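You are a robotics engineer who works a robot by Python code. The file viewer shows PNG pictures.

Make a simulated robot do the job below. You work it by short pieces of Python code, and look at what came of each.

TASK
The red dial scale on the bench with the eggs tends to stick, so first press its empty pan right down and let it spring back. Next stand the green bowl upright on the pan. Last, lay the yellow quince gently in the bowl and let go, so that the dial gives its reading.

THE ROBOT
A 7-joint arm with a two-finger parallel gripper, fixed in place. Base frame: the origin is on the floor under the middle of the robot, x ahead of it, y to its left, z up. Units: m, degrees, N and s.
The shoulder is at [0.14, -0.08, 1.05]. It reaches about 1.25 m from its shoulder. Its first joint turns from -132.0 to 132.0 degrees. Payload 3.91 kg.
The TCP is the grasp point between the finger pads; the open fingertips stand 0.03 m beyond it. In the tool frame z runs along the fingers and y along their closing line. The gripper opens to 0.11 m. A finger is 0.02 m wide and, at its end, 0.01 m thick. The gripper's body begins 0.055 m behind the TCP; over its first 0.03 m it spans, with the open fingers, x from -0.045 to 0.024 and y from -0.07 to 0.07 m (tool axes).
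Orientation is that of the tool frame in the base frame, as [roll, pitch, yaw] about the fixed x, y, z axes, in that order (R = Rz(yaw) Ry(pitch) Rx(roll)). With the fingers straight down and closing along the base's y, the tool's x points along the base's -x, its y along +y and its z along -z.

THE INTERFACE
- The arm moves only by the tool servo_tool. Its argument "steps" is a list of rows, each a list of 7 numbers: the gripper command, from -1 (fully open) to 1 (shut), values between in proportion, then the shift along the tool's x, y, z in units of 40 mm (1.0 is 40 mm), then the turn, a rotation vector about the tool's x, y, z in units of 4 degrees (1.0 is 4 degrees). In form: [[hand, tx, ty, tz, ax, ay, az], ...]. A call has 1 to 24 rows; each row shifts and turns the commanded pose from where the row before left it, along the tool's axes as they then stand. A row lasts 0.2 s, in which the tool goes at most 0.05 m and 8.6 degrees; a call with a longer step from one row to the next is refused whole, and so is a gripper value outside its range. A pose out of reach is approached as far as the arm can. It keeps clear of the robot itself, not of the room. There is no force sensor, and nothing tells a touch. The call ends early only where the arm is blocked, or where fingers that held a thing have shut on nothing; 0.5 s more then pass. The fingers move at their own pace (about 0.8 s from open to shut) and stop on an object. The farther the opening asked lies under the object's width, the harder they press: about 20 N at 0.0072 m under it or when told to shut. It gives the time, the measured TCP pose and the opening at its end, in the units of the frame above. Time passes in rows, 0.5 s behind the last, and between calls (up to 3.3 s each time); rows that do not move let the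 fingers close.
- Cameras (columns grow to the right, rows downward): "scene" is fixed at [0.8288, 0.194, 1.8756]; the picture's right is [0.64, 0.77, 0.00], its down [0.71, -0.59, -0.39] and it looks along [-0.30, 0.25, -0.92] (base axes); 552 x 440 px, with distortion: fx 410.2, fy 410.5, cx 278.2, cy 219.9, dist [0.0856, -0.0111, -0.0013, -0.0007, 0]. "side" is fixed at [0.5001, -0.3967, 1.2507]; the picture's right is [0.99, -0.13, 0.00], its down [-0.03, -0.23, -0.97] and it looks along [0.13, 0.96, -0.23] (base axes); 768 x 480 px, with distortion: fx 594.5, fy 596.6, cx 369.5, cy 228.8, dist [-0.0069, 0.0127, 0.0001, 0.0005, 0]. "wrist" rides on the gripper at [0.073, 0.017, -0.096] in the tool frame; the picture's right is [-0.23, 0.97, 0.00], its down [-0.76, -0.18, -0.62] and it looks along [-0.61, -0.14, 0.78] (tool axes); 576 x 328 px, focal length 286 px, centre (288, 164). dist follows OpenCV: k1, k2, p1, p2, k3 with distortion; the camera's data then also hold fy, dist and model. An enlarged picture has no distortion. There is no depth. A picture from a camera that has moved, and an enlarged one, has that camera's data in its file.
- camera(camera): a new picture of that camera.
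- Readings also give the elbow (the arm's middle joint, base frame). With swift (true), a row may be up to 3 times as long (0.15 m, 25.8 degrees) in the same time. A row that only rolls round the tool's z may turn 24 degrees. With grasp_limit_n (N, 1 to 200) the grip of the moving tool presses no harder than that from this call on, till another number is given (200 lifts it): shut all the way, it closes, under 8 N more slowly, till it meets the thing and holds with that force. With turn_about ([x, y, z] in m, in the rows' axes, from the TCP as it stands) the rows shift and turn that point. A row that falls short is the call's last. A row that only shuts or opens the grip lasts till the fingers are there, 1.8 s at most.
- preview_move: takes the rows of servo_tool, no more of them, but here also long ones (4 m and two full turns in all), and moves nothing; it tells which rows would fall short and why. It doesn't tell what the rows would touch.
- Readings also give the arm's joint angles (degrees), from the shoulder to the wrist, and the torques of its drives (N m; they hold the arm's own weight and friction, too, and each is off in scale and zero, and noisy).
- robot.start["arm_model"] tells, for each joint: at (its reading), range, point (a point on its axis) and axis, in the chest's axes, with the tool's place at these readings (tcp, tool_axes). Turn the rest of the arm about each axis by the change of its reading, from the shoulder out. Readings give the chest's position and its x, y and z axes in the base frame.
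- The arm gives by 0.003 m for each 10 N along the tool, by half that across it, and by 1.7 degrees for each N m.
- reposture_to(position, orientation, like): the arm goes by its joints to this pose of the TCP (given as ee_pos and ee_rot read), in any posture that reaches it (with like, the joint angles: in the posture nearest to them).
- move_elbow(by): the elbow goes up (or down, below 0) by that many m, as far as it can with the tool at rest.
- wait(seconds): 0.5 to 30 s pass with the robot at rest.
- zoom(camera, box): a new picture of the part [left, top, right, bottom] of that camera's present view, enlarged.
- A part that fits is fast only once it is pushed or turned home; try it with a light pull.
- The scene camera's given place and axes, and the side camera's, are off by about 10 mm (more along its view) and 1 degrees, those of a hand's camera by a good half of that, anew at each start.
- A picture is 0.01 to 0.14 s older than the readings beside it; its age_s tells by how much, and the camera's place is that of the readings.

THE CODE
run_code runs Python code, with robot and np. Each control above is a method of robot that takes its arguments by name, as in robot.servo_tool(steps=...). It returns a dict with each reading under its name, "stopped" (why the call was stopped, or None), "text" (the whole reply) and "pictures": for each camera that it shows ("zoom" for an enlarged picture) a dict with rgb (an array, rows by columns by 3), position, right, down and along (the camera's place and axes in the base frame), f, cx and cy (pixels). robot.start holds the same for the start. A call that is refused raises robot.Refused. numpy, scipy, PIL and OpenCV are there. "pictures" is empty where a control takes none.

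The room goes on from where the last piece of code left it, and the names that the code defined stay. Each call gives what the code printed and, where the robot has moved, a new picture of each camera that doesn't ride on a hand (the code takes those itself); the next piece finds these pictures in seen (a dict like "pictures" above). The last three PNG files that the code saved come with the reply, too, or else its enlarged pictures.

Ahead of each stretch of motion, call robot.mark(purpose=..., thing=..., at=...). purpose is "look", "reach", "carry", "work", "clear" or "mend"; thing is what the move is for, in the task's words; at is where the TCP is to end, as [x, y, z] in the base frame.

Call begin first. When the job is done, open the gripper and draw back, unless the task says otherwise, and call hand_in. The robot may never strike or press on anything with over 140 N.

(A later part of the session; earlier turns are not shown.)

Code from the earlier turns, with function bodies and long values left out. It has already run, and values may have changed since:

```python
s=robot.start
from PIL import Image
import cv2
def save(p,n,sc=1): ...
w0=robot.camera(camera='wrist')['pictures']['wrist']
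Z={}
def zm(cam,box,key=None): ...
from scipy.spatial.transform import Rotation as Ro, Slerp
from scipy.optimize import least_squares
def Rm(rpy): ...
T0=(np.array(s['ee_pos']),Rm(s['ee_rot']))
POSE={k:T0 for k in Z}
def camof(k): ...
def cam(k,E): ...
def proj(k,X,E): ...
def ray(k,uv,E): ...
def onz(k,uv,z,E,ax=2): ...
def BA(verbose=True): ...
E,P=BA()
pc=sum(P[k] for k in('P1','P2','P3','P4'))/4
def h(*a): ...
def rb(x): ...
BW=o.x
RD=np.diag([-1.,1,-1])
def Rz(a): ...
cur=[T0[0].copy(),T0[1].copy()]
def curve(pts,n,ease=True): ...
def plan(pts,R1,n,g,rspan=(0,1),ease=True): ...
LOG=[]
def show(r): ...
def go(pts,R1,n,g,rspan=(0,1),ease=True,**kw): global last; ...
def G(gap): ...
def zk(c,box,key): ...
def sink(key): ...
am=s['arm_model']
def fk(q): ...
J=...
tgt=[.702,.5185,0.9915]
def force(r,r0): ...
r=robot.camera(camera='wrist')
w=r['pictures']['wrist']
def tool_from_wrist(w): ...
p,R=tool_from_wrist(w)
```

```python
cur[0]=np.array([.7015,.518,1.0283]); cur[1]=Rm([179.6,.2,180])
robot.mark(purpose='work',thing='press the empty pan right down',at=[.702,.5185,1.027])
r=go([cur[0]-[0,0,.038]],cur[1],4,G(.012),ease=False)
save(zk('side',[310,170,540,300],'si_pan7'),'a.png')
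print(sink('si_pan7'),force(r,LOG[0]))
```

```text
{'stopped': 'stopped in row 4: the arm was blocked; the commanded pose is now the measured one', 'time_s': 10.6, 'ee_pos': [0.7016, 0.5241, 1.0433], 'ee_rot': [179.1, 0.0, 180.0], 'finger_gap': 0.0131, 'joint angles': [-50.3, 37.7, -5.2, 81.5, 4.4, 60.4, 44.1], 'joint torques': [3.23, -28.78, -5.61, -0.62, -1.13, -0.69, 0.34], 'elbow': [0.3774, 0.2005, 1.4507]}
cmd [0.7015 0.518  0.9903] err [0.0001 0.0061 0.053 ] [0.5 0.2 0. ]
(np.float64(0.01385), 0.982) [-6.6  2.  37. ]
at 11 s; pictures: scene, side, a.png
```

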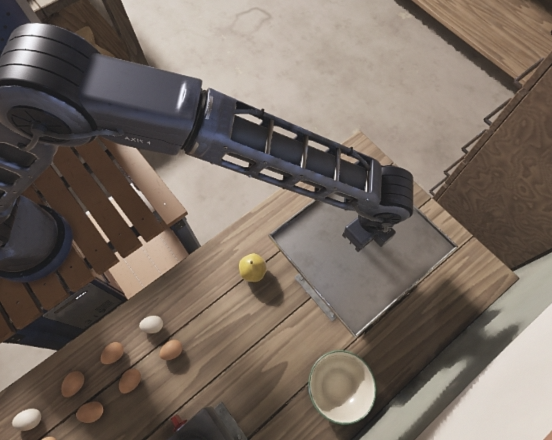

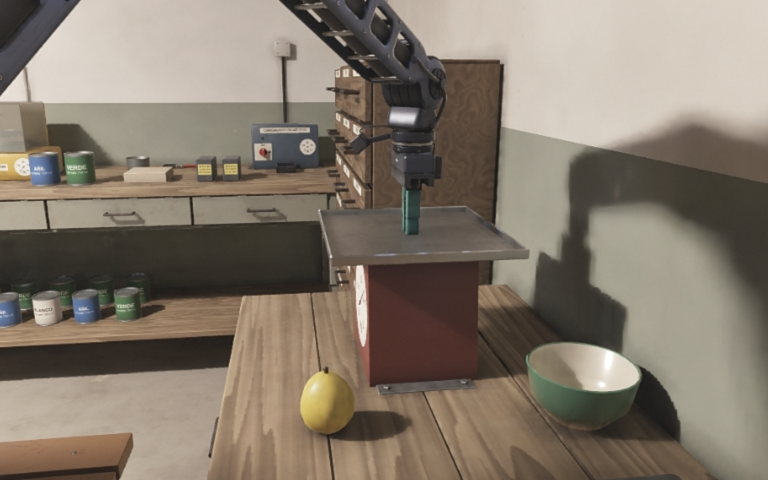

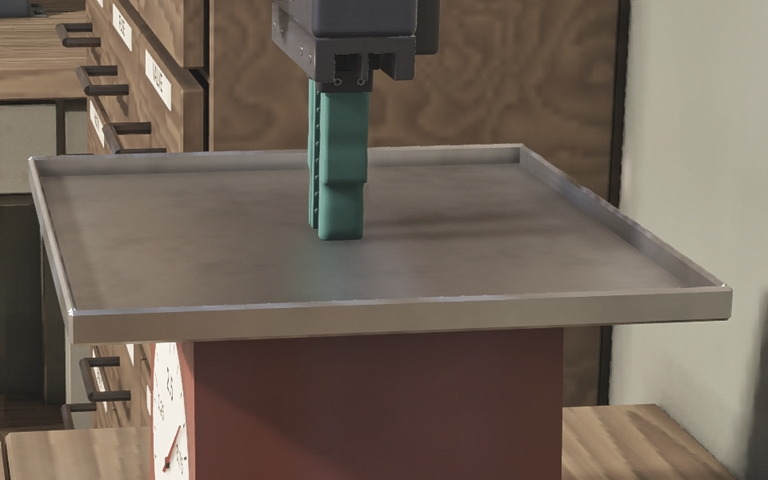

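```python
cur[0]=np.array([.7015,.524,1.0286]); cur[1]=Rm([179.2,.1,180])
tgt=[.710,.508,1.105]
robot.mark(purpose='clear',thing='let the pan spring back',at=tgt)
r=go([[.7015,.524,1.075],[.7015,.524,1.095],tgt],cur[1],5,lambda u: G(.012) if u<.6 else G(.04))
w=robot.camera(camera='wrist')['pictures']['wrist'];p,R=tool_from_wrist(w); print(p,Ro.from_matrix(R).as_euler('xyz',degrees=True))
zk('side',[310,170,540,300],'si_pan8'); print(sink('si_pan8'))
a=zk('side',[330,230,430,350],'si_d4')
Image.fromarray(np.hstack([Z['si_d0']['rgb'][:,200:500],a['rgb'][:,200:500]])).save('b.png')
save(zk('side',[560,400,768,480],'si_dev'),'a.png')
save(zk('scene',[150,370,270,440],'sc_dev'),'c.png')
```

```text
{'stopped': None, 'time_s': 12.2, 'ee_pos': [0.7103, 0.5072, 1.1043], 'ee_rot': [179.0, 0.0, 180.0], 'finger_gap': 0.0404, 'joint angles': [-49.2, 34.4, -5.2, 79.7, 4.0, 65.4, 43.2], 'joint torques': [-0.85, -64.21, -1.69, -15.04, -0.16, -0.11, 0.05], 'elbow': [0.3668, 0.1739, 1.4713]}
cmd [0.71  0.508 1.105] err [ 0.0003 -0.0008 -0.0007] [0.2 0.1 0. ]
[0.7105946  0.50726008 1.10455884] [ 178.86472266    0.30642316 -179.8340064 ]
(np.float64(1e-05), 0.999)
at 12 s; pictures: scene, side, b.png, a.png, c.png
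```

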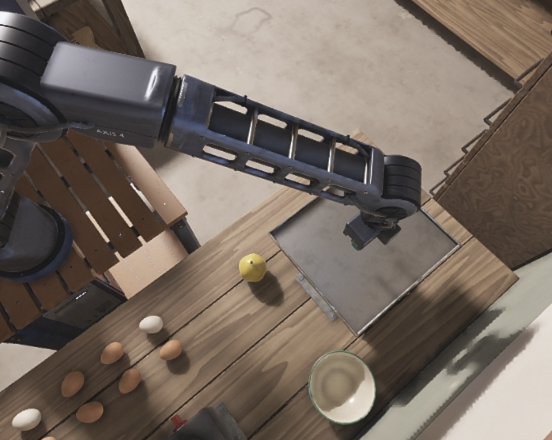

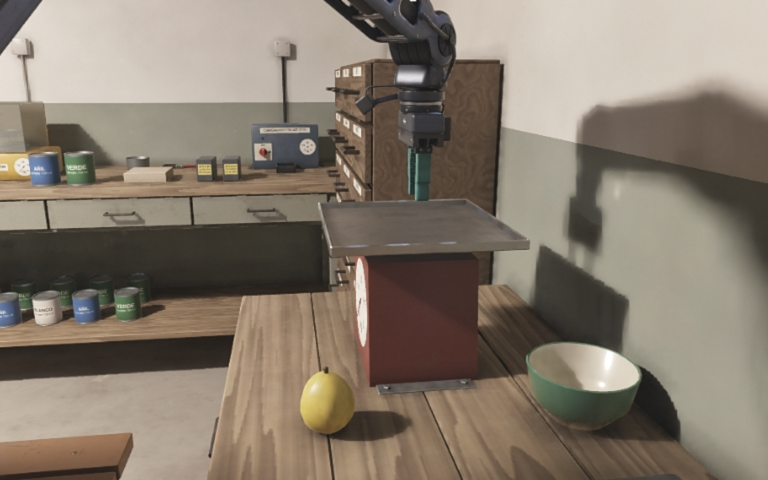

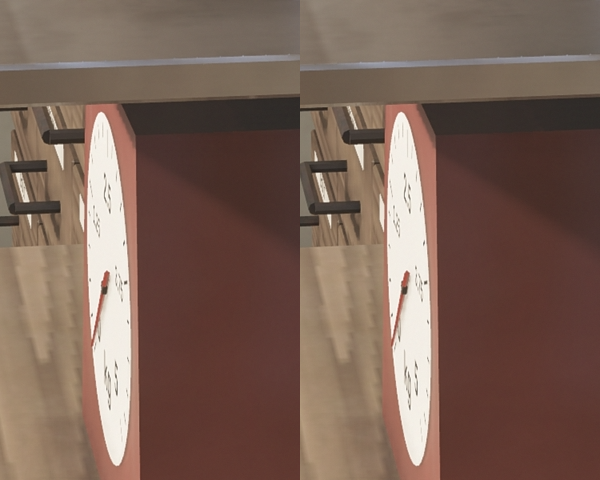

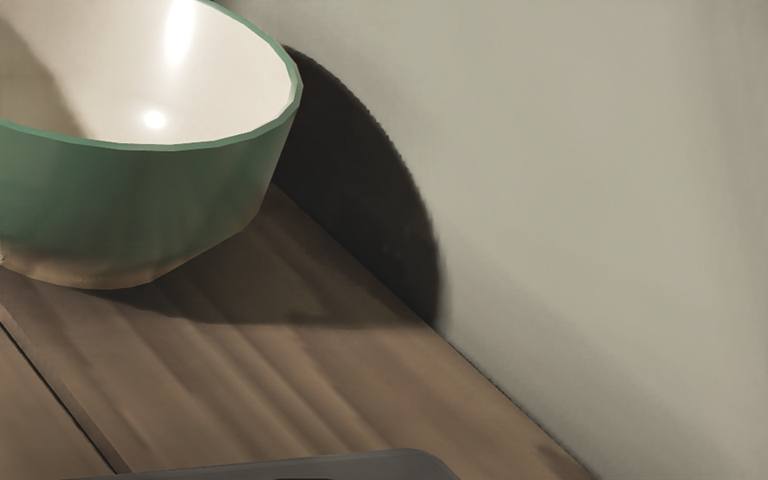

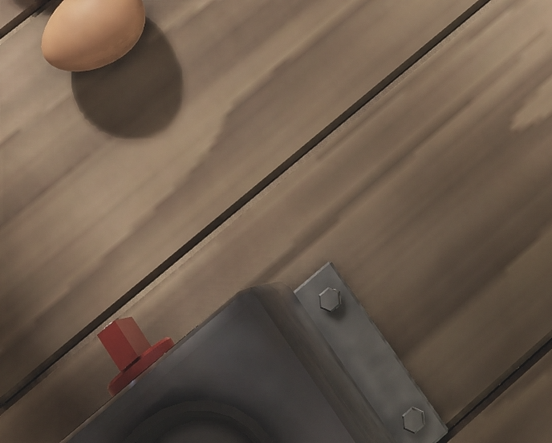

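```python
print('flange',onz('sc_dev',(330,262),.803,E),onz('sc_dev',(450,432),.803,E),onz('sc_dev',(295,291),.803,E))
for z in (.86,.9,.94,.98): print(z,onz('sc_dev',(250,290),z,E).round(3),onz('si_dev',(420,449),z,E).round(3))
def box(x0,x1,y0,y1,z0,z1,n=5): return np.array(np.meshgrid(np.linspace(x0,x1,n),np.linspace(y0,y1,n),np.linspace(z0,z1,n))).reshape(3,-1).T
def cyl(r,z0,z1): return np.array([[r*np.cos(a),r*np.sin(a),z] for a in np.linspace(0,6.283,24) for z in np.linspace(z0,z1,10)])
def hand(gap): 
    g=gap/2
    return np.vstack([box(-.01,.01,g,g+.014,-.055,.03),box(-.01,.01,-g-.014,-g,-.055,.03),box(-.025,.025,-.072,.072,-.105,-.055),box(-.047,-.02,-.02,.02,-.1,-.06),box(.03,.095,-.005,.045,-.135,-.09),cyl(.045,-.17,-.10),cyl(.07,-.25,-.16)])
def dbox(X,lo,hi): return np.linalg.norm(np.maximum(0,np.maximum(np.array(lo)-X,X-np.array(hi))),axis=1).min()
OB={'pan':([.56,.369,1.015],[.842,.668,1.038]),'body':([.62,.40,.8],[.79,.635,1.0]),'wall':([1.0,-1,0],[2,2,3]),'dev':([.62,-.2,.8],[.86,.09,.96])}
def clear(ps,Rs,M):
    return {k:(lambda d:(round(float(min(d)),3),int(np.argmin(d))))([dbox(p+M@R.T,*b) for p,R in zip(ps,Rs)]) for k,b in OB.items()}
az=np.radians(240); nb=np.array([np.cos(az),np.sin(az),0]); lean=11
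RB=Ro.from_rotvec(np.cross([0,0,1],nb)*np.radians(lean)).as_matrix()@Rz(-30)@RD
print(RB.round(3))
rimpt=np.array([BW[0],BW[1],BW[2]])+nb*0.0730
gB=rimpt+RB[:,2]*0.002; preB=gB-RB[:,2]*.055
print(gB,preB)
cur[0]=np.array([.7103,.5076,1.1047]); cur[1]=Rm([179.0,.1,180])
ptsB=[[.77,.38,1.125],[.835,.22,1.11],gB-RB[:,2]*.15,preB]
rows,ps,Rs=plan(ptsB,RB,14,G(.04),(0,.8))
print(np.linalg.norm(np.array(rows)[:,1:4],axis=1).max()*.04,clear(ps,Rs,hand(.04)),clear([gB],[RB],hand(.04)),robot.preview_move(steps=rows)['text'])
```

```text
flange [0.75060282 0.07024478 0.803     ] [0.85061553 0.07067726 0.803     ] [0.7502667  0.04841619 0.803     ]
0.86 [0.74 0.04 0.86] [0.891 0.089 0.86 ]
0.9 [0.743 0.046 0.9  ] [0.851 0.04  0.9  ]
0.94 [0.747 0.052 0.94 ] [ 0.812 -0.01   0.94 ]
0.98 [0.75  0.058 0.98 ] [ 0.773 -0.059  0.98 ]
[[-0.866  0.491  0.095]
 [ 0.5    0.85   0.165]
 [-0.     0.191 -0.982]]
[0.86314189 0.24155698 0.87201498] [0.85789464 0.23246848 0.92600448]
0.0417973806380021 {'pan': (0.037, 0), 'body': (0.075, 0), 'wall': (0.088, 13), 'dev': (0.06, 12)} {'pan': (0.063, 0), 'body': (0.088, 0), 'wall': (0.083, 0), 'dev': (0.061, 0)} every row is in reach
at 12 s; pictures: scene, side
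```

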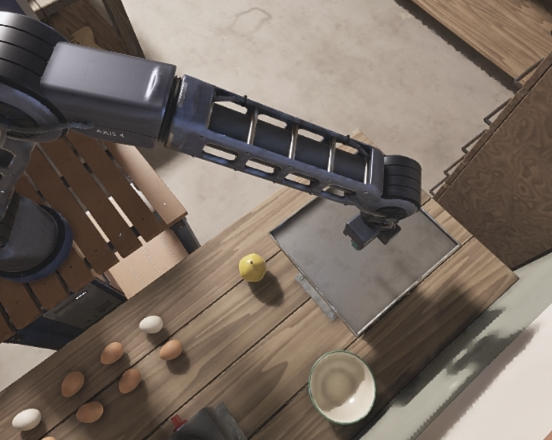

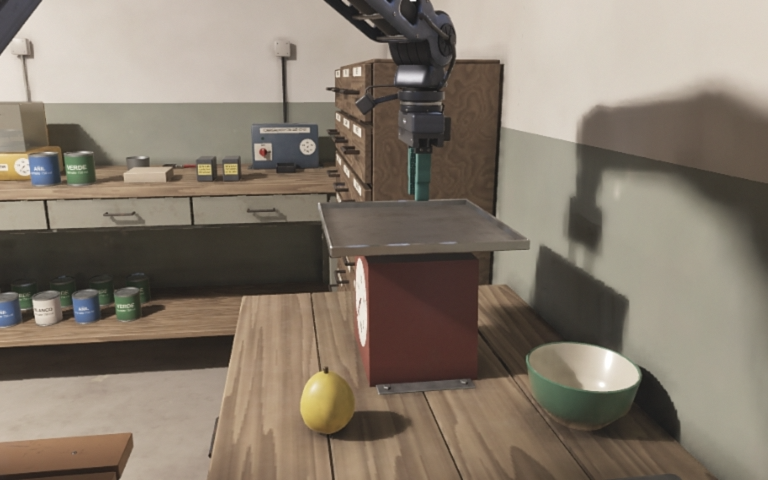

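```python
robot.mark(purpose='reach',thing='green bowl',at=[float(x) for x in gB])
r=go(ptsB,RB,14,G(.04),(0,.8))
def wpic(key):
    w=robot.camera(camera='wrist')['pictures']['wrist']; Z[key]=w; POSE[key]=tool_from_wrist(w); return w
def overlay(key,sets,fn,sc=2):
    im=cv2.resize(Z[key]['rgb'],None,fx=sc,fy=sc,interpolation=cv2.INTER_CUBIC)
    for X,c in sets:
        for u in proj(key,np.atleast_2d(X),E)*sc:
            if np.abs(u).max()<1e4: cv2.circle(im,(int(u[0]),int(u[1])),2,c,-1)
    Image.fromarray(im).save(fn)
def ring(c,r,n=48): 
    a=np.arange(n)*2*np.pi/n; return np.array(c)+r*np.stack([np.cos(a),np.sin(a),0*a],1)
def tips(key,gap):
    p,R=POSE[key]; return p+np.array([[a*.0096,b*(gap/2+.0008),.03] for a in(1,-1) for b in (1,-1)])@R.T
wpic('w1'); zk('side',[490,280,690,440],'si_b1'); zk('scene',[280,330,400,435],'sc_b1')
for k,f,sc in (('w1','a.png',2),('si_b1','b.png',2),('sc_b1','c.png',1.5)):
    overlay(k,[(ring(BW[:3],BW[3]),(255,0,0)),(tips(k,r['finger_gap']),(255,255,0))],f,sc)
```

```text
{'stopped': None, 'time_s': 15.5, 'ee_pos': [0.8599, 0.232, 0.927], 'ee_rot': [169.1, -0.3, 149.8], 'finger_gap': 0.0404, 'joint angles': [-27.9, 38.4, -8.7, 96.7, 20.0, 38.4, 36.6], 'joint torques': [-1.36, -63.14, -2.61, -13.05, 0.05, -0.21, 0.2], 'elbow': [0.4707, 0.0892, 1.4468]}
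cmd [0.8579 0.2325 0.926 ] err [ 0.002  -0.0005  0.001 ] [ 0.06  0.31 -0.2 ]
at 15 s; pictures: scene, side, a.png, b.png, c.png
```

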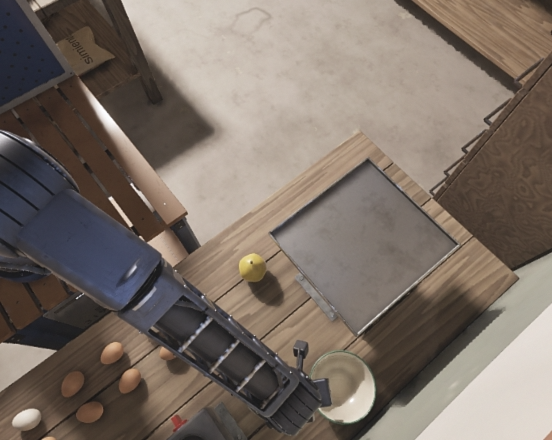

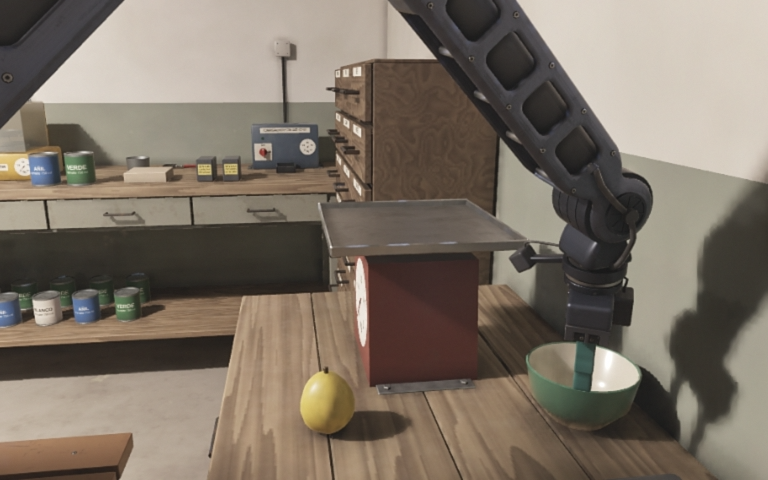

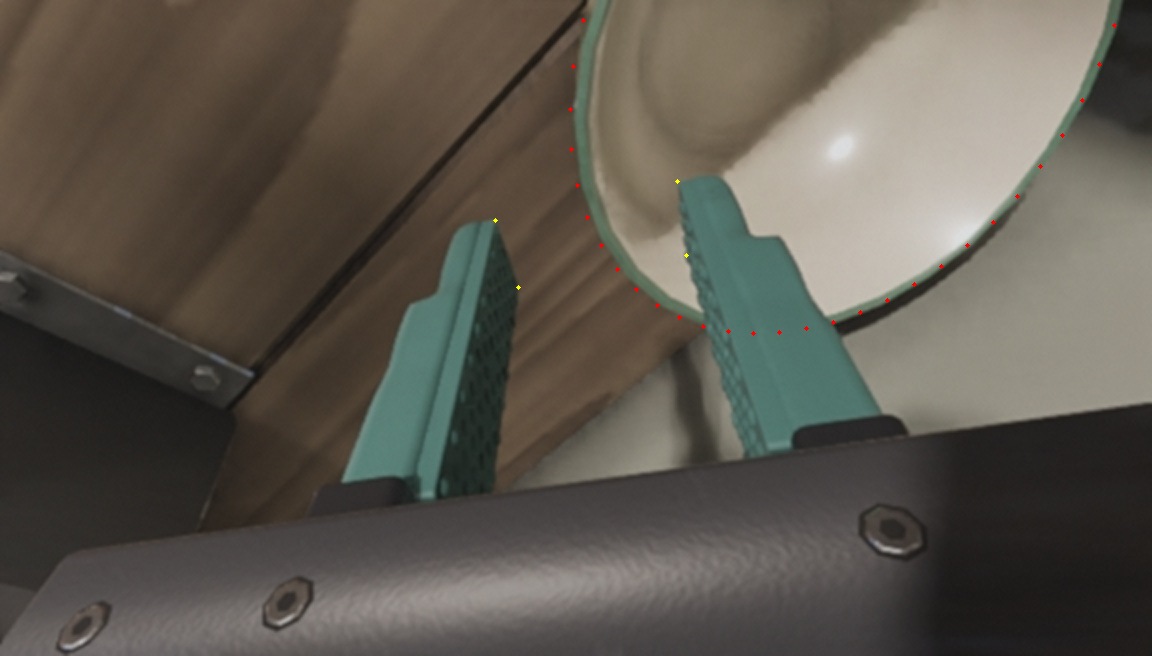

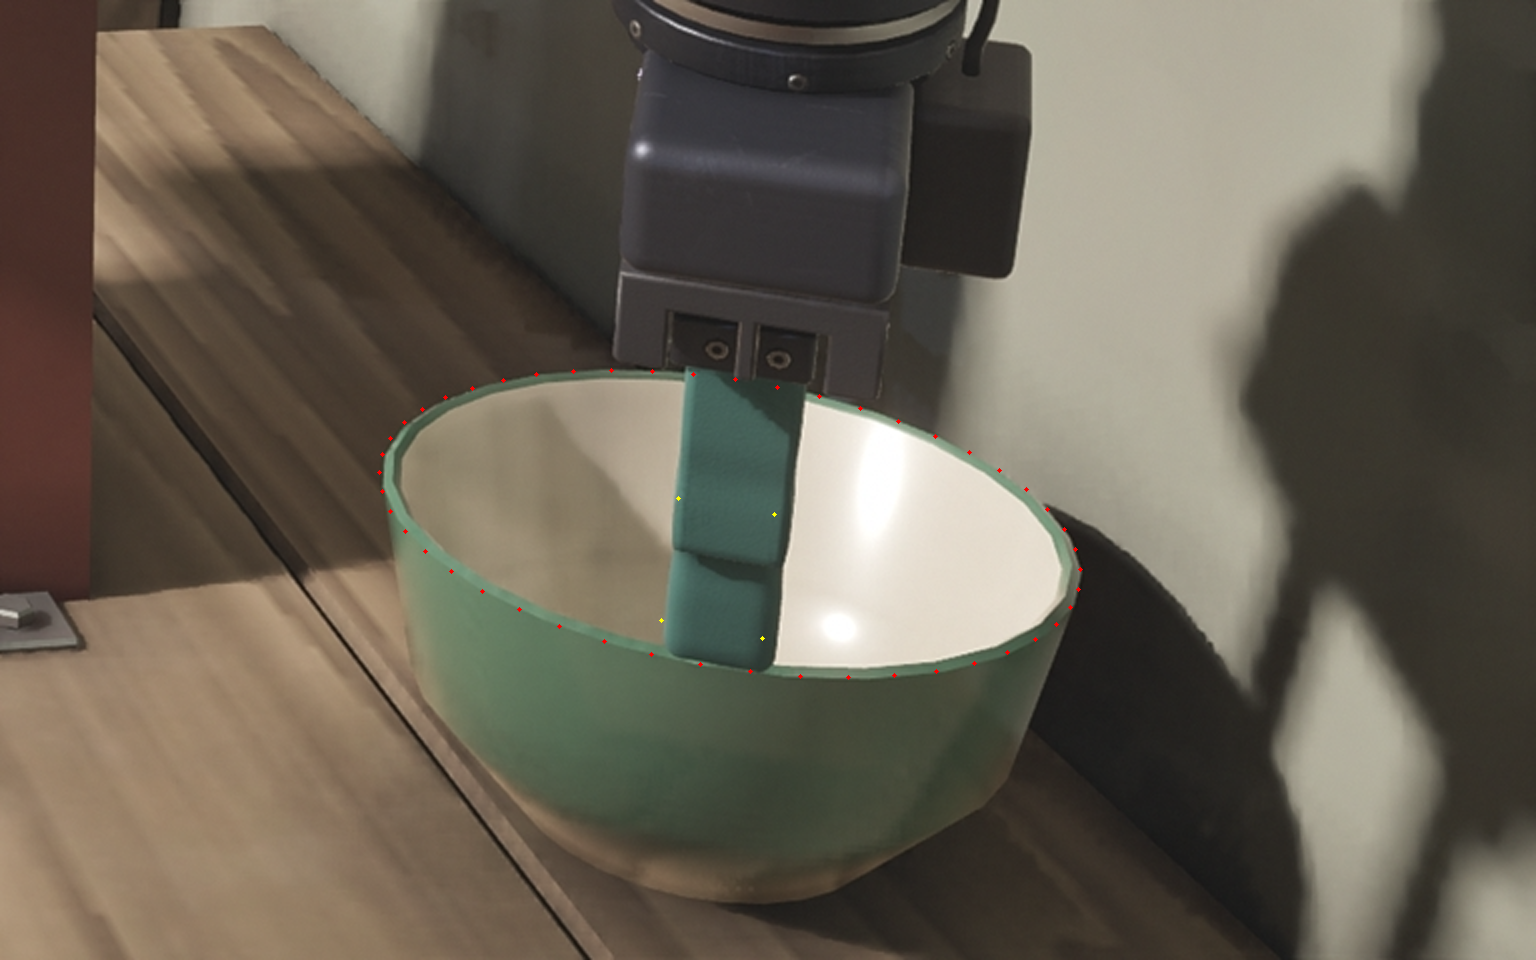

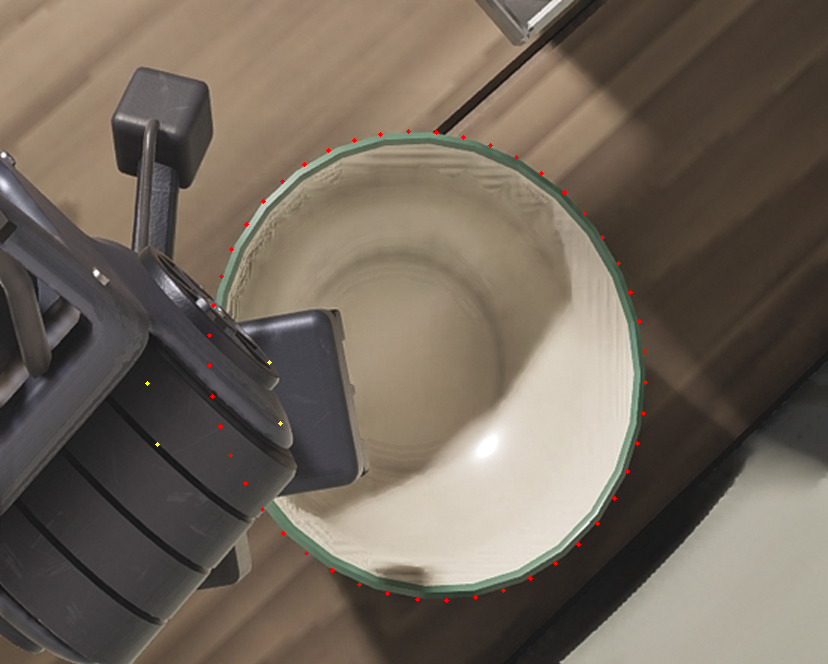

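```python
gB=rimpt+RB[:,2]*0.003-nb*0.0005
rows,ps,Rs=plan([gB],RB,5,lambda u:G(.04-.015*u))
rows+=[[G(.02),0,0,0,0,0,0],[1,0,0,0,0,0,0]]
r=last=robot.servo_tool(steps=rows); cur[0],cur[1]=ps[-1],Rs[-1]; show(r); print(gB)
wpic('w2'); zk('side',[490,280,690,440],'si_b2'); zk('scene',[280,330,400,435],'sc_b2')
for k,f,sc in (('w2','a.png',2),('si_b2','b.png',1.5),('sc_b2','c.png',1.5)):
    overlay(k,[(ring(BW[:3],BW[3]),(255,0,0)),(tips(k,r['finger_gap']),(255,255,0))],f,sc)
```

```text
{'stopped': None, 'time_s': 17.8, 'ee_pos': [0.8632, 0.243, 0.8711], 'ee_rot': [168.6, 0.2, 150.0], 'finger_gap': 0.0037, 'joint angles': [-27.5, 42.7, -7.1, 96.4, 21.2, 33.7, 35.6], 'joint torques': [-0.91, -62.02, -1.29, -11.38, 0.11, -0.19, 0.13], 'elbow': [0.4969, 0.1008, 1.4178]}
[0.8634873  0.24215524 0.87103336]
at 18 s; pictures: scene, side, a.png, b.png, c.png
```

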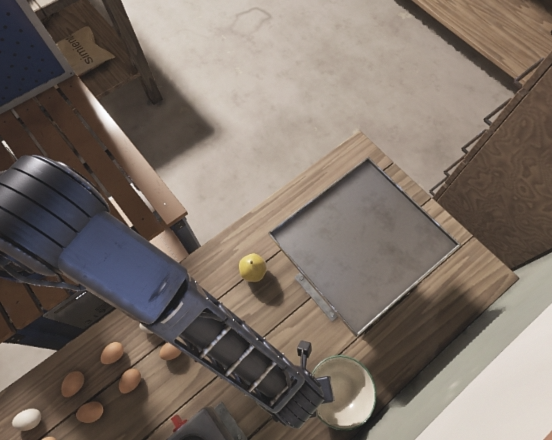

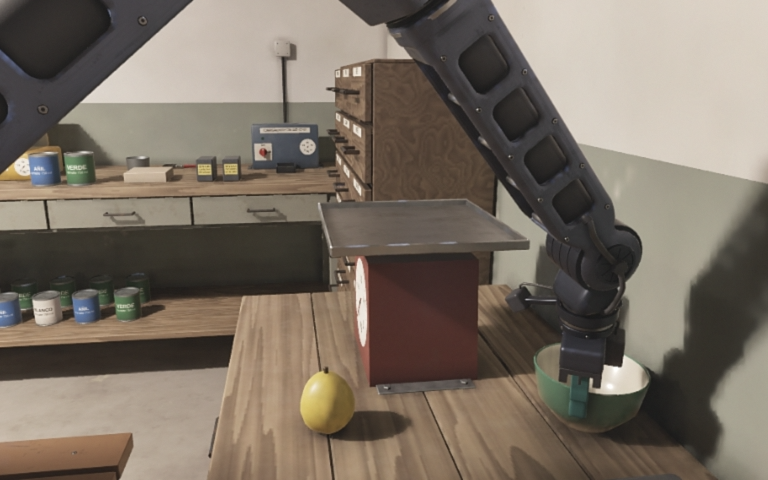

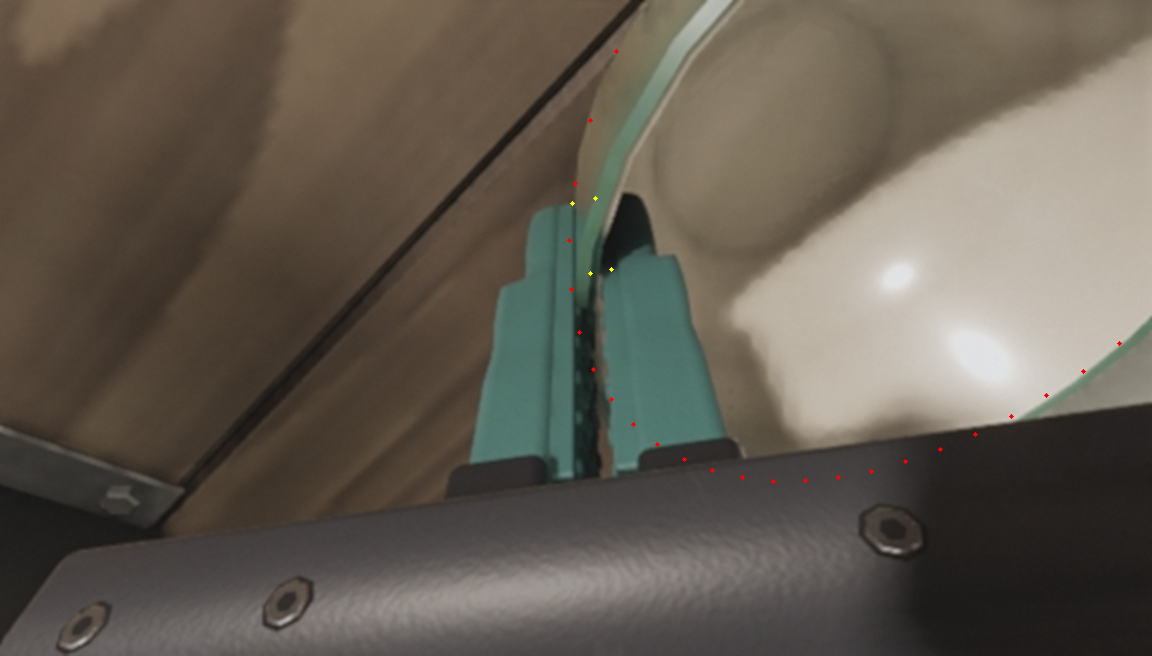

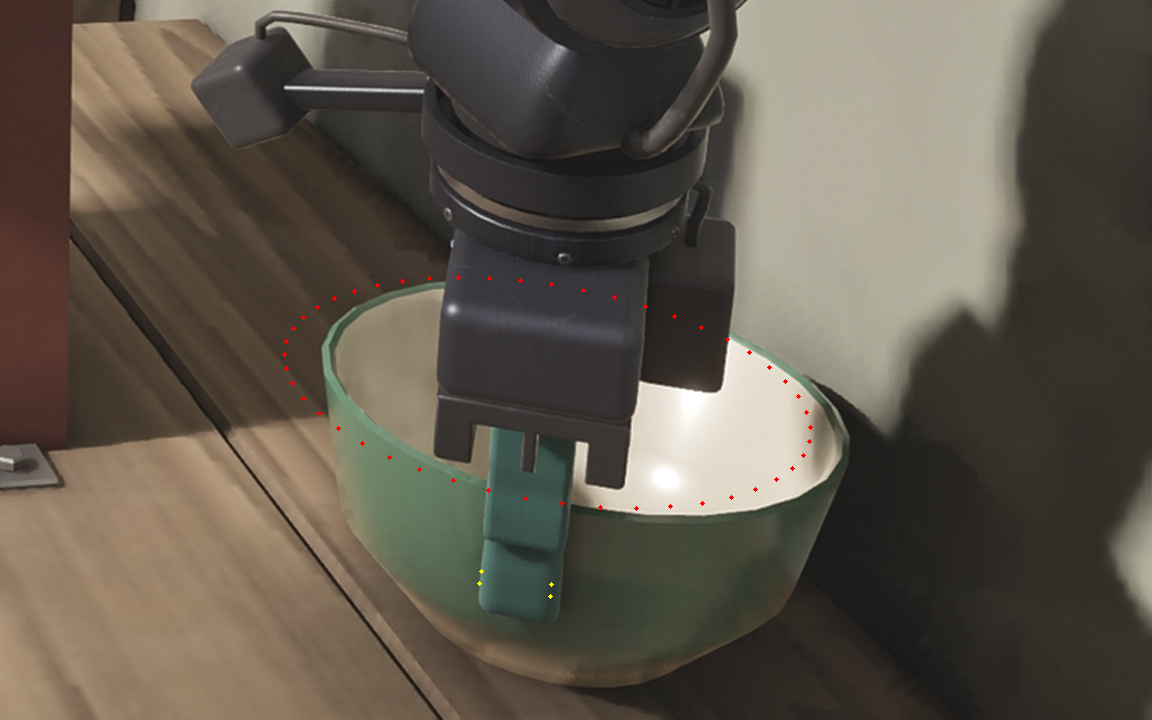

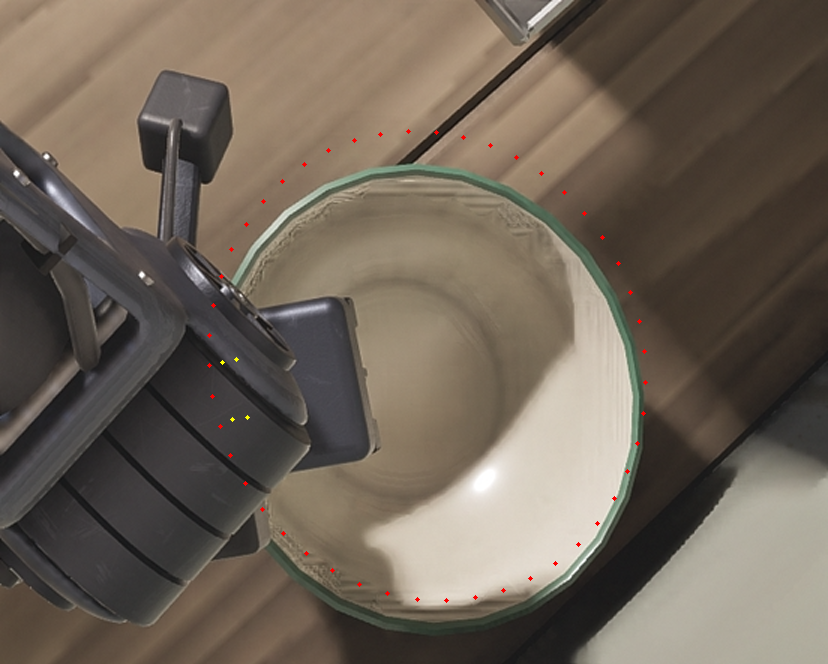

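```python
def fitring(obs,x0,R0=BW[3]):
    def f(x):
        n=np.array([x[3],x[4],1]);n/=np.linalg.norm(n);r=[]
        for k,sc,pts in obs:
            for q in pts:
                c,d=ray(k,np.array(q)/sc,E);X=c+d*((x[:3]-c)@n)/(d@n);r.append(np.linalg.norm(X-x[:3])-R0)
        return np.array(r)
    o=least_squares(f,np.r_[x0,0,0]);print('ring',o.x[:3].round(4),'tilt',np.degrees(o.x[3:]).round(2),'rms',o.fun.std().round(5));return o.x
B2=fitring([('si_b2',1.5,[(322,355),(324,335),(336,316),(358,301),(390,290),(427,283),(740,337),(790,365),(826,396),(845,420),(850,445),(843,470),(822,492),(788,508),(742,517),(690,520),(632,516),(580,508),(425,452),(380,428),(345,402)]),
('sc_b2',1.5,[(415,164),(370,167),(322,183),(280,210),(247,249),(465,170),(512,188),(556,217),(594,256),(622,302),(639,353),(644,405),(638,457),(622,505),(595,552),(557,592),(510,619),(460,632),(410,630),(360,617),(315,592),(280,560)])],BW[:3])
off=B2[:3]-cur[0]; print(off)
bowlM=(np.vstack([ring(off+[0,0,dz],rr,24) for dz,rr in((0,.0755),(-.022,.071),(-.044,.067),(-.06,.054),(-.074,.04))]))@RB
setB=np.array([pc[0],pc[1],0])-[off[0],off[1],0]+[0,0,cur[0][2]+1.0272-.7998]; print(setB)
ptsC=[cur[0]+[0,0,.04],cur[0]+[-.005,-.035,.16],cur[0]+[-.01,-.03,.31],[.76,.34,1.185],setB+[0,0,.08],setB+[0,0,.014]]
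rows,ps,Rs=plan(ptsC,RB,20,1)
print(np.linalg.norm(np.array(rows)[:,1:4],axis=1).max()*.04,robot.preview_move(steps=rows)['text'])
rows,ps,Rs=plan(ptsC,RB,100,1)
print(clear(ps,Rs,hand(.004)),clear(ps[:85],Rs[:85],bowlM)); print([round(dbox(p+bowlM@RB.T,*OB['pan']),3) for p in ps[::4]])
```

```text
ring [0.9069 0.2965 0.8758] tilt [ 1.98 -0.96] rms 0.00086
[0.04341961 0.05430166 0.00473078]
[0.65766899 0.46423475 1.09843336]
0.04021595856572788 every row is in reach
{'pan': (0.042, 99), 'body': (0.08, 99), 'wall': (0.082, 0), 'dev': (0.061, 0)} {'pan': (0.038, 25), 'body': (0.08, 84), 'wall': (0.018, 0), 'dev': (0.121, 22)}
[np.float64(0.141), np.float64(0.135), np.float64(0.122), np.float64(0.102), np.float64(0.079), np.float64(0.055), np.float64(0.039), np.float64(0.04), np.float64(0.047), np.float64(0.052), np.float64(0.064), np.float64(0.072), np.float64(0.07), np.float64(0.072), np.float64(0.075), np.float64(0.076), np.float64(0.075), np.float64(0.074), np.float64(0.072), np.float64(0.066), np.float64(0.056), np.float64(0.042), np.float64(0.026), np.float64(0.014), np.float64(0.007)]
at 18 s; pictures: scene, side
```

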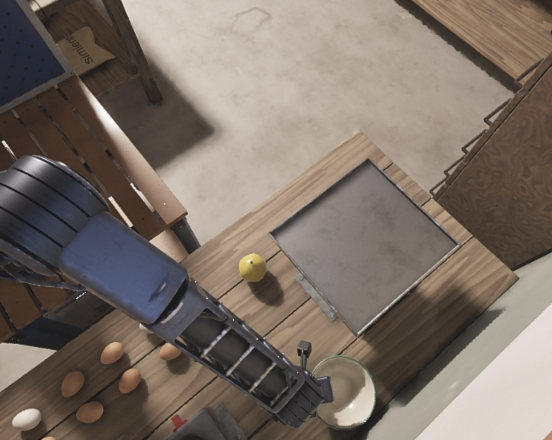

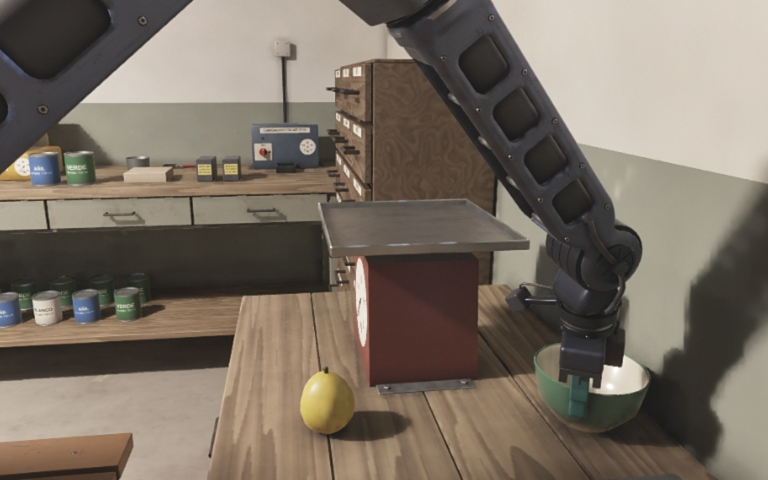

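```python
robot.mark(purpose='carry',thing='green bowl onto the pan',at=[float(x) for x in setB])
g0=cur[0].copy()
r=go([g0+[0,0,.03],g0+[-.006,-.012,.06]],RB,5,1)
wpic('w3'); zk('side',[490,250,690,420],'si_b3'); zk('scene',[280,335,400,440],'sc_b3')
for k,f,sc in (('w3','a.png',2),('si_b3','b.png',1.5),('sc_b3','c.png',1.5)):
    overlay(k,[(ring(cur[0]+off,BW[3]),(255,0,0))],f,sc)
```

```text
{'stopped': None, 'time_s': 19.2, 'ee_pos': [0.8582, 0.2293, 0.9307], 'ee_rot': [169.0, 0.0, 149.9], 'finger_gap': 0.0037, 'joint angles': [-27.7, 37.8, -8.5, 97.1, 19.6, 38.3, 36.6], 'joint torques': [-2.2, -66.85, -1.94, -13.07, 0.2, -0.33, 0.19], 'elbow': [0.4661, 0.0841, 1.4476]}
cmd [0.8575 0.2302 0.931 ] err [ 0.0007 -0.0009 -0.0003] [ 0.   0.  -0.1]
at 19 s; pictures: scene, side, a.png, b.png, c.png
```

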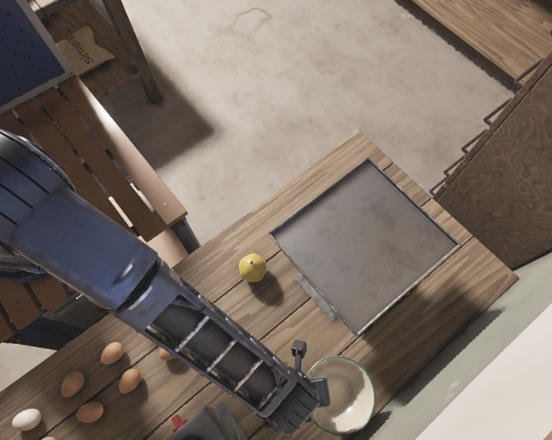

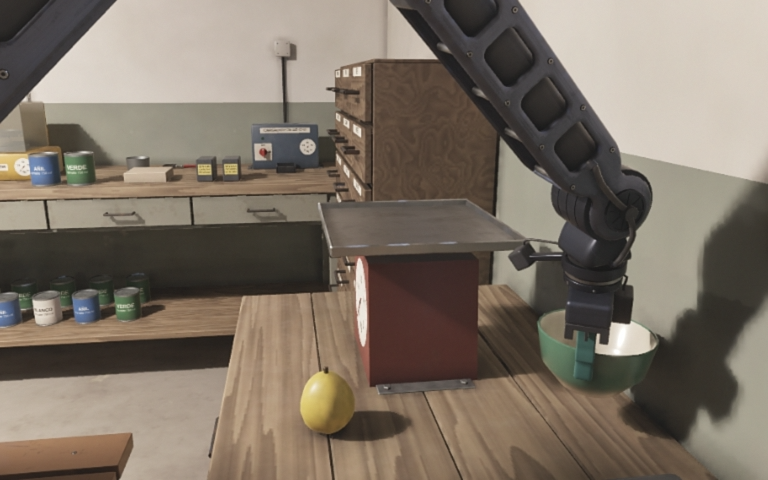

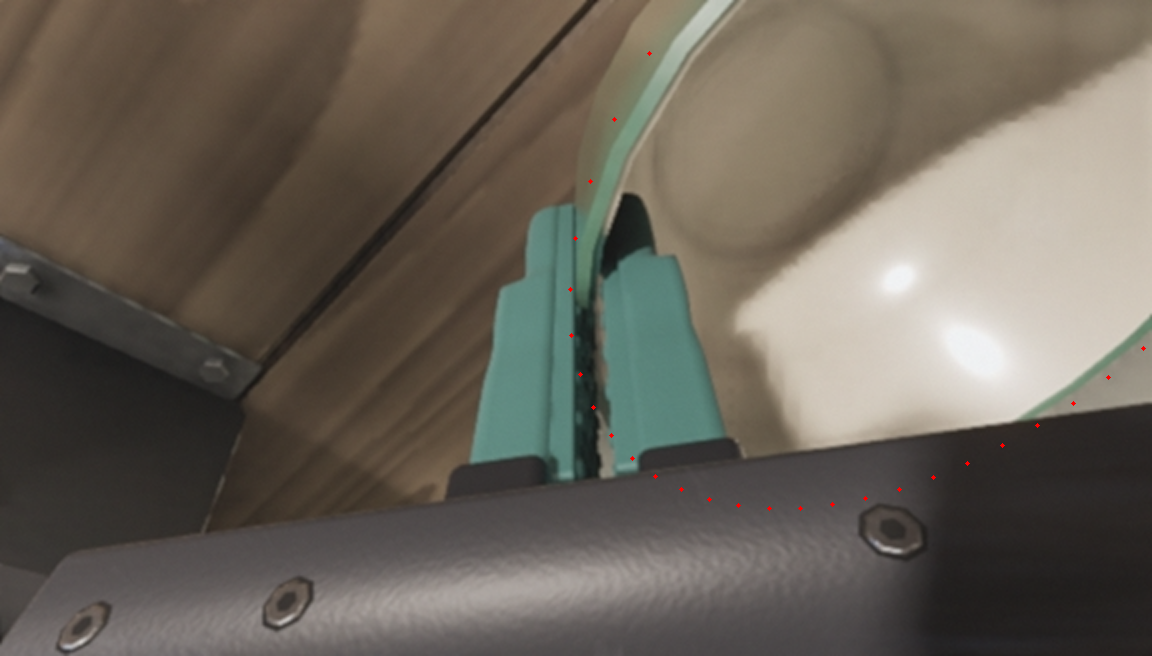

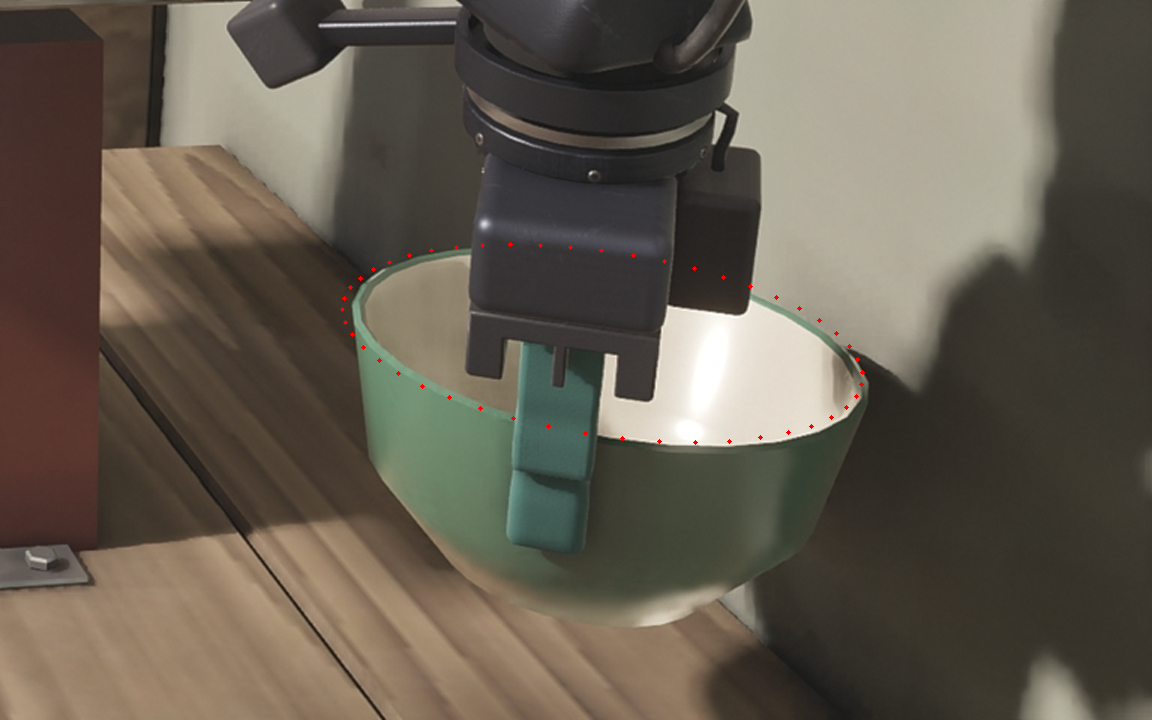

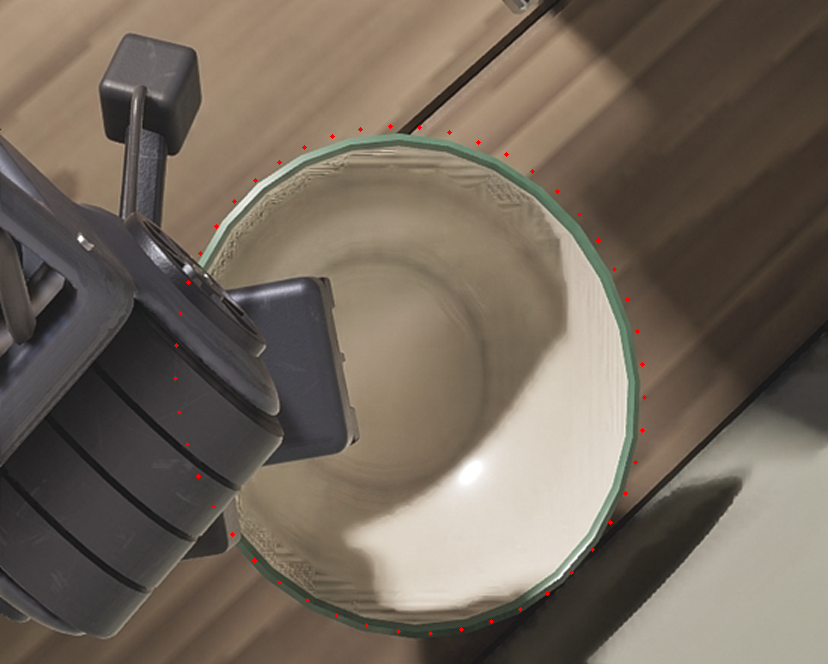

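```python
setB=np.array([.6565,.4650,1.0980])
ptsC=[g0+[-.01,-.03,.16],g0+[-.015,-.025,.305],[.76,.34,1.18],setB+[0,0,.075],setB+[0,0,.007]]
rows,ps,Rs=plan(ptsC,RB,100,1); c=clear(ps[:80],Rs[:80],bowlM); print(c); assert c['pan'][0]>.03
rows,ps,Rs=plan(ptsC,RB,18,1); print(np.linalg.norm(np.array(rows)[:,1:4],axis=1).round(2)*40)
for d in (.003,.002,.002): rows.append([1]+[float(x) for x in RB.T@np.array([0,0,-d])/.04]+[0,0,0])
robot.mark(purpose='carry',thing='green bowl onto the pan',at=[float(x) for x in setB])
r=last=robot.servo_tool(steps=rows); cur[0]=setB.copy(); show(r)
wpic('w4'); zk('side',[310,170,540,300],'si_pan9'); print(sink('si_pan9')); zk('side',[340,150,490,250],'si_b4'); zk('scene',[260,150,470,345],'sc_b4')
for k,f,sc in (('w4','a.png',1.5),('si_b4','b.png',1.5),('sc_b4','c.png',1.5)):
    overlay(k,[(ring(cur[0]+off,BW[3]),(255,0,0)),(ring([*(cur[0]+off)[:2],1.0272],.039),(255,255,0))],f,sc)
```

```text
{'pan': (0.035, 19), 'body': (0.085, 0), 'wall': (0.024, 0), 'dev': (0.118, 13)}
[ 6.8 19.6 30.  36.8 39.2 39.2 39.2 38.8 39.2 39.2 39.2 39.2 38.4 35.2 29.6 22.8 14.4  4.8]
{'stopped': None, 'time_s': 23.6, 'ee_pos': [0.6569, 0.4638, 1.0977], 'ee_rot': [168.9, 0.1, 149.9], 'finger_gap': 0.0037, 'joint angles': [-52.2, 24.6, -8.4, 97.3, 8.5, 47.8, 69.7], 'joint torques': [-1.59, -55.8, -1.09, -15.62, -0.2, -0.54, 0.15], 'elbow': [0.3059, 0.1272, 1.5216]}
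(np.float64(0.00053), 0.955)
at 24 s; pictures: scene, side, a.png, b.png, c.png
```

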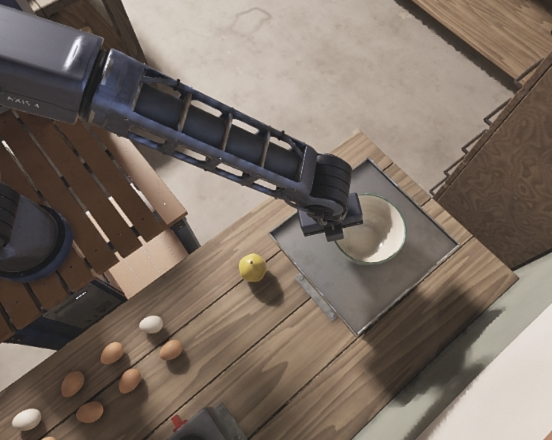

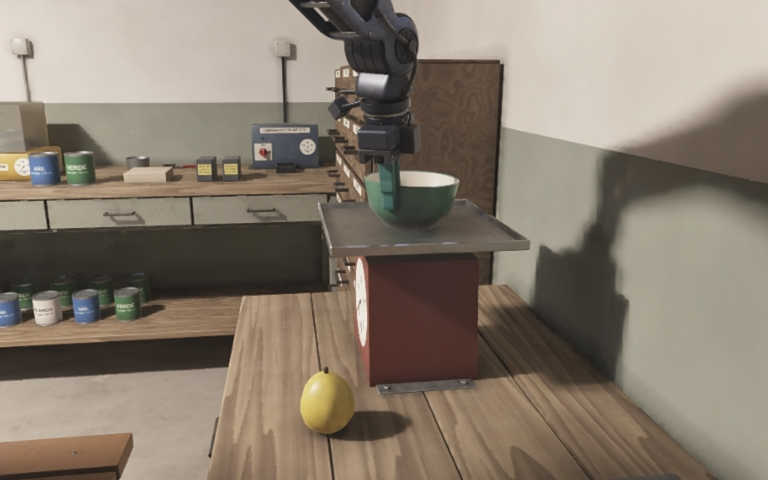

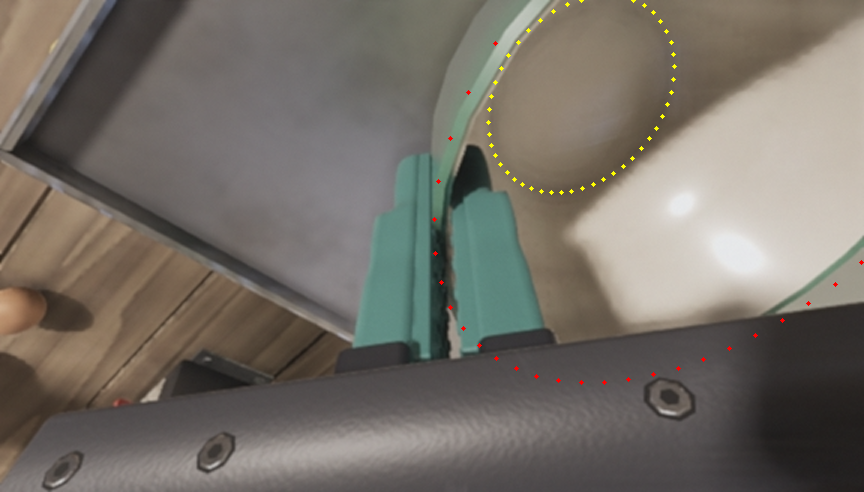

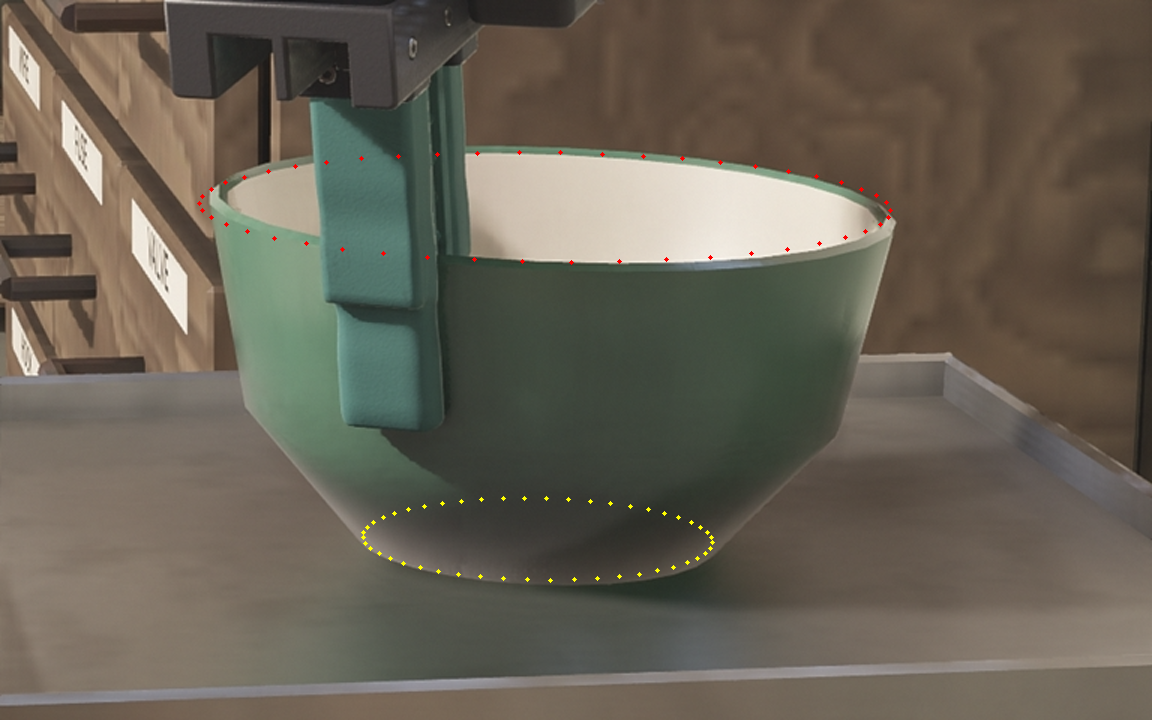

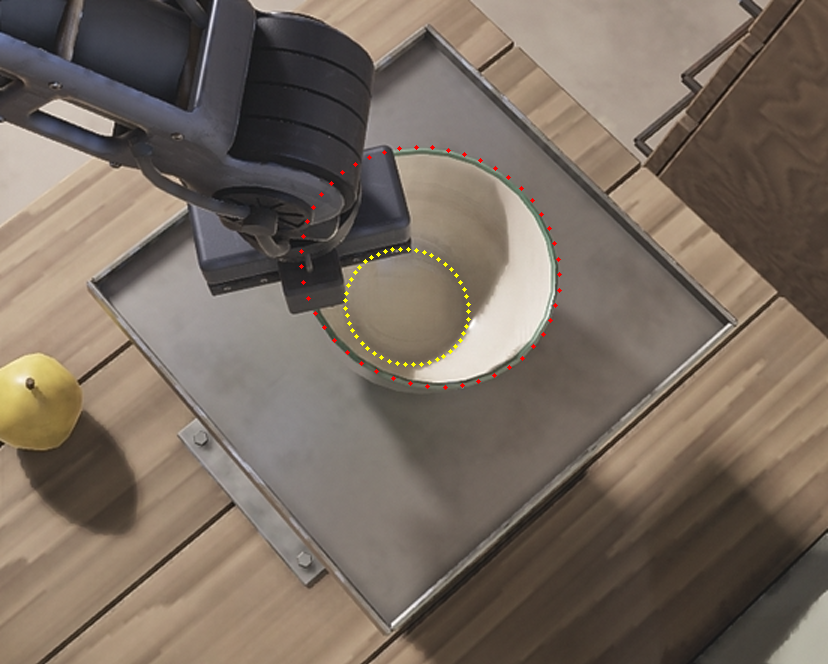

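```python
up=setB-RB[:,2]*.06
robot.mark(purpose='clear',thing='green bowl',at=[float(x) for x in up])
rows,ps,Rs=plan([up],RB,5,G(.036))
r=last=robot.servo_tool(steps=[[G(.036),0,0,0,0,0,0]]+rows); cur[0]=up; show(r)
zk('side',[310,170,540,300],'si_pan10'); print(sink('si_pan10'))
wpic('w5'); zk('side',[340,150,490,250],'si_b5')
for k,f,sc in (('w5','a.png',2),('si_b5','b.png',1.5)):
    overlay(k,[(ring(setB+off,BW[3]),(255,0,0))],f,sc)
QC=np.array([.5492,.319,.833])
az=np.radians(210); nq=np.array([np.cos(az),np.sin(az),0])
RQ=Ro.from_rotvec(np.cross([0,0,1],nq)*np.radians(23)).as_matrix()@Rz(30)@RD
gQ=QC-RQ[:,2]*.018; preQ=gQ-RQ[:,2]*.075
ptsQ=[[.59,.385,1.175],[.46,.27,1.13],gQ-RQ[:,2]*.17,preQ]
rows,ps,Rs=plan(ptsQ,RQ,14,-1,(0,.8)); A=np.array(rows)
print(RQ.round(3),gQ,np.linalg.norm(A[:,1:4],axis=1).max()*.04,np.linalg.norm(A[:,4:],axis=1).max()*4,robot.preview_move(steps=rows)['text'])
rows,ps,Rs=plan(ptsQ,RQ,60,-1,(0,.8))
print(clear(ps,Rs,hand(.11)),clear([gQ],[RQ],hand(.11)))
```

```text
{'stopped': None, 'time_s': 25.7, 'ee_pos': [0.6518, 0.4535, 1.1542], 'ee_rot': [168.8, 0.1, 150.0], 'finger_gap': 0.0356, 'joint angles': [-52.3, 21.1, -8.7, 95.7, 7.5, 52.9, 70.4], 'joint torques': [-1.25, -50.47, -1.07, -15.77, -0.18, -0.18, 0.14], 'elbow': [0.2905, 0.1013, 1.5386]}
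(np.float64(0.00119), 0.976)
[[-0.797 -0.5    0.338]
 [-0.46   0.866  0.195]
 [-0.391  0.    -0.921]] [0.5431091  0.31548342 0.84956909] 0.03935495120379875 7.130760521318487 every row is in reach
{'pan': (0.059, 57), 'body': (0.114, 0), 'wall': (0.296, 0), 'dev': (0.162, 59)} {'pan': (0.046, 0), 'body': (0.09, 0), 'wall': (0.404, 0), 'dev': (0.162, 0)}
at 26 s; pictures: scene, side, a.png, b.png
```

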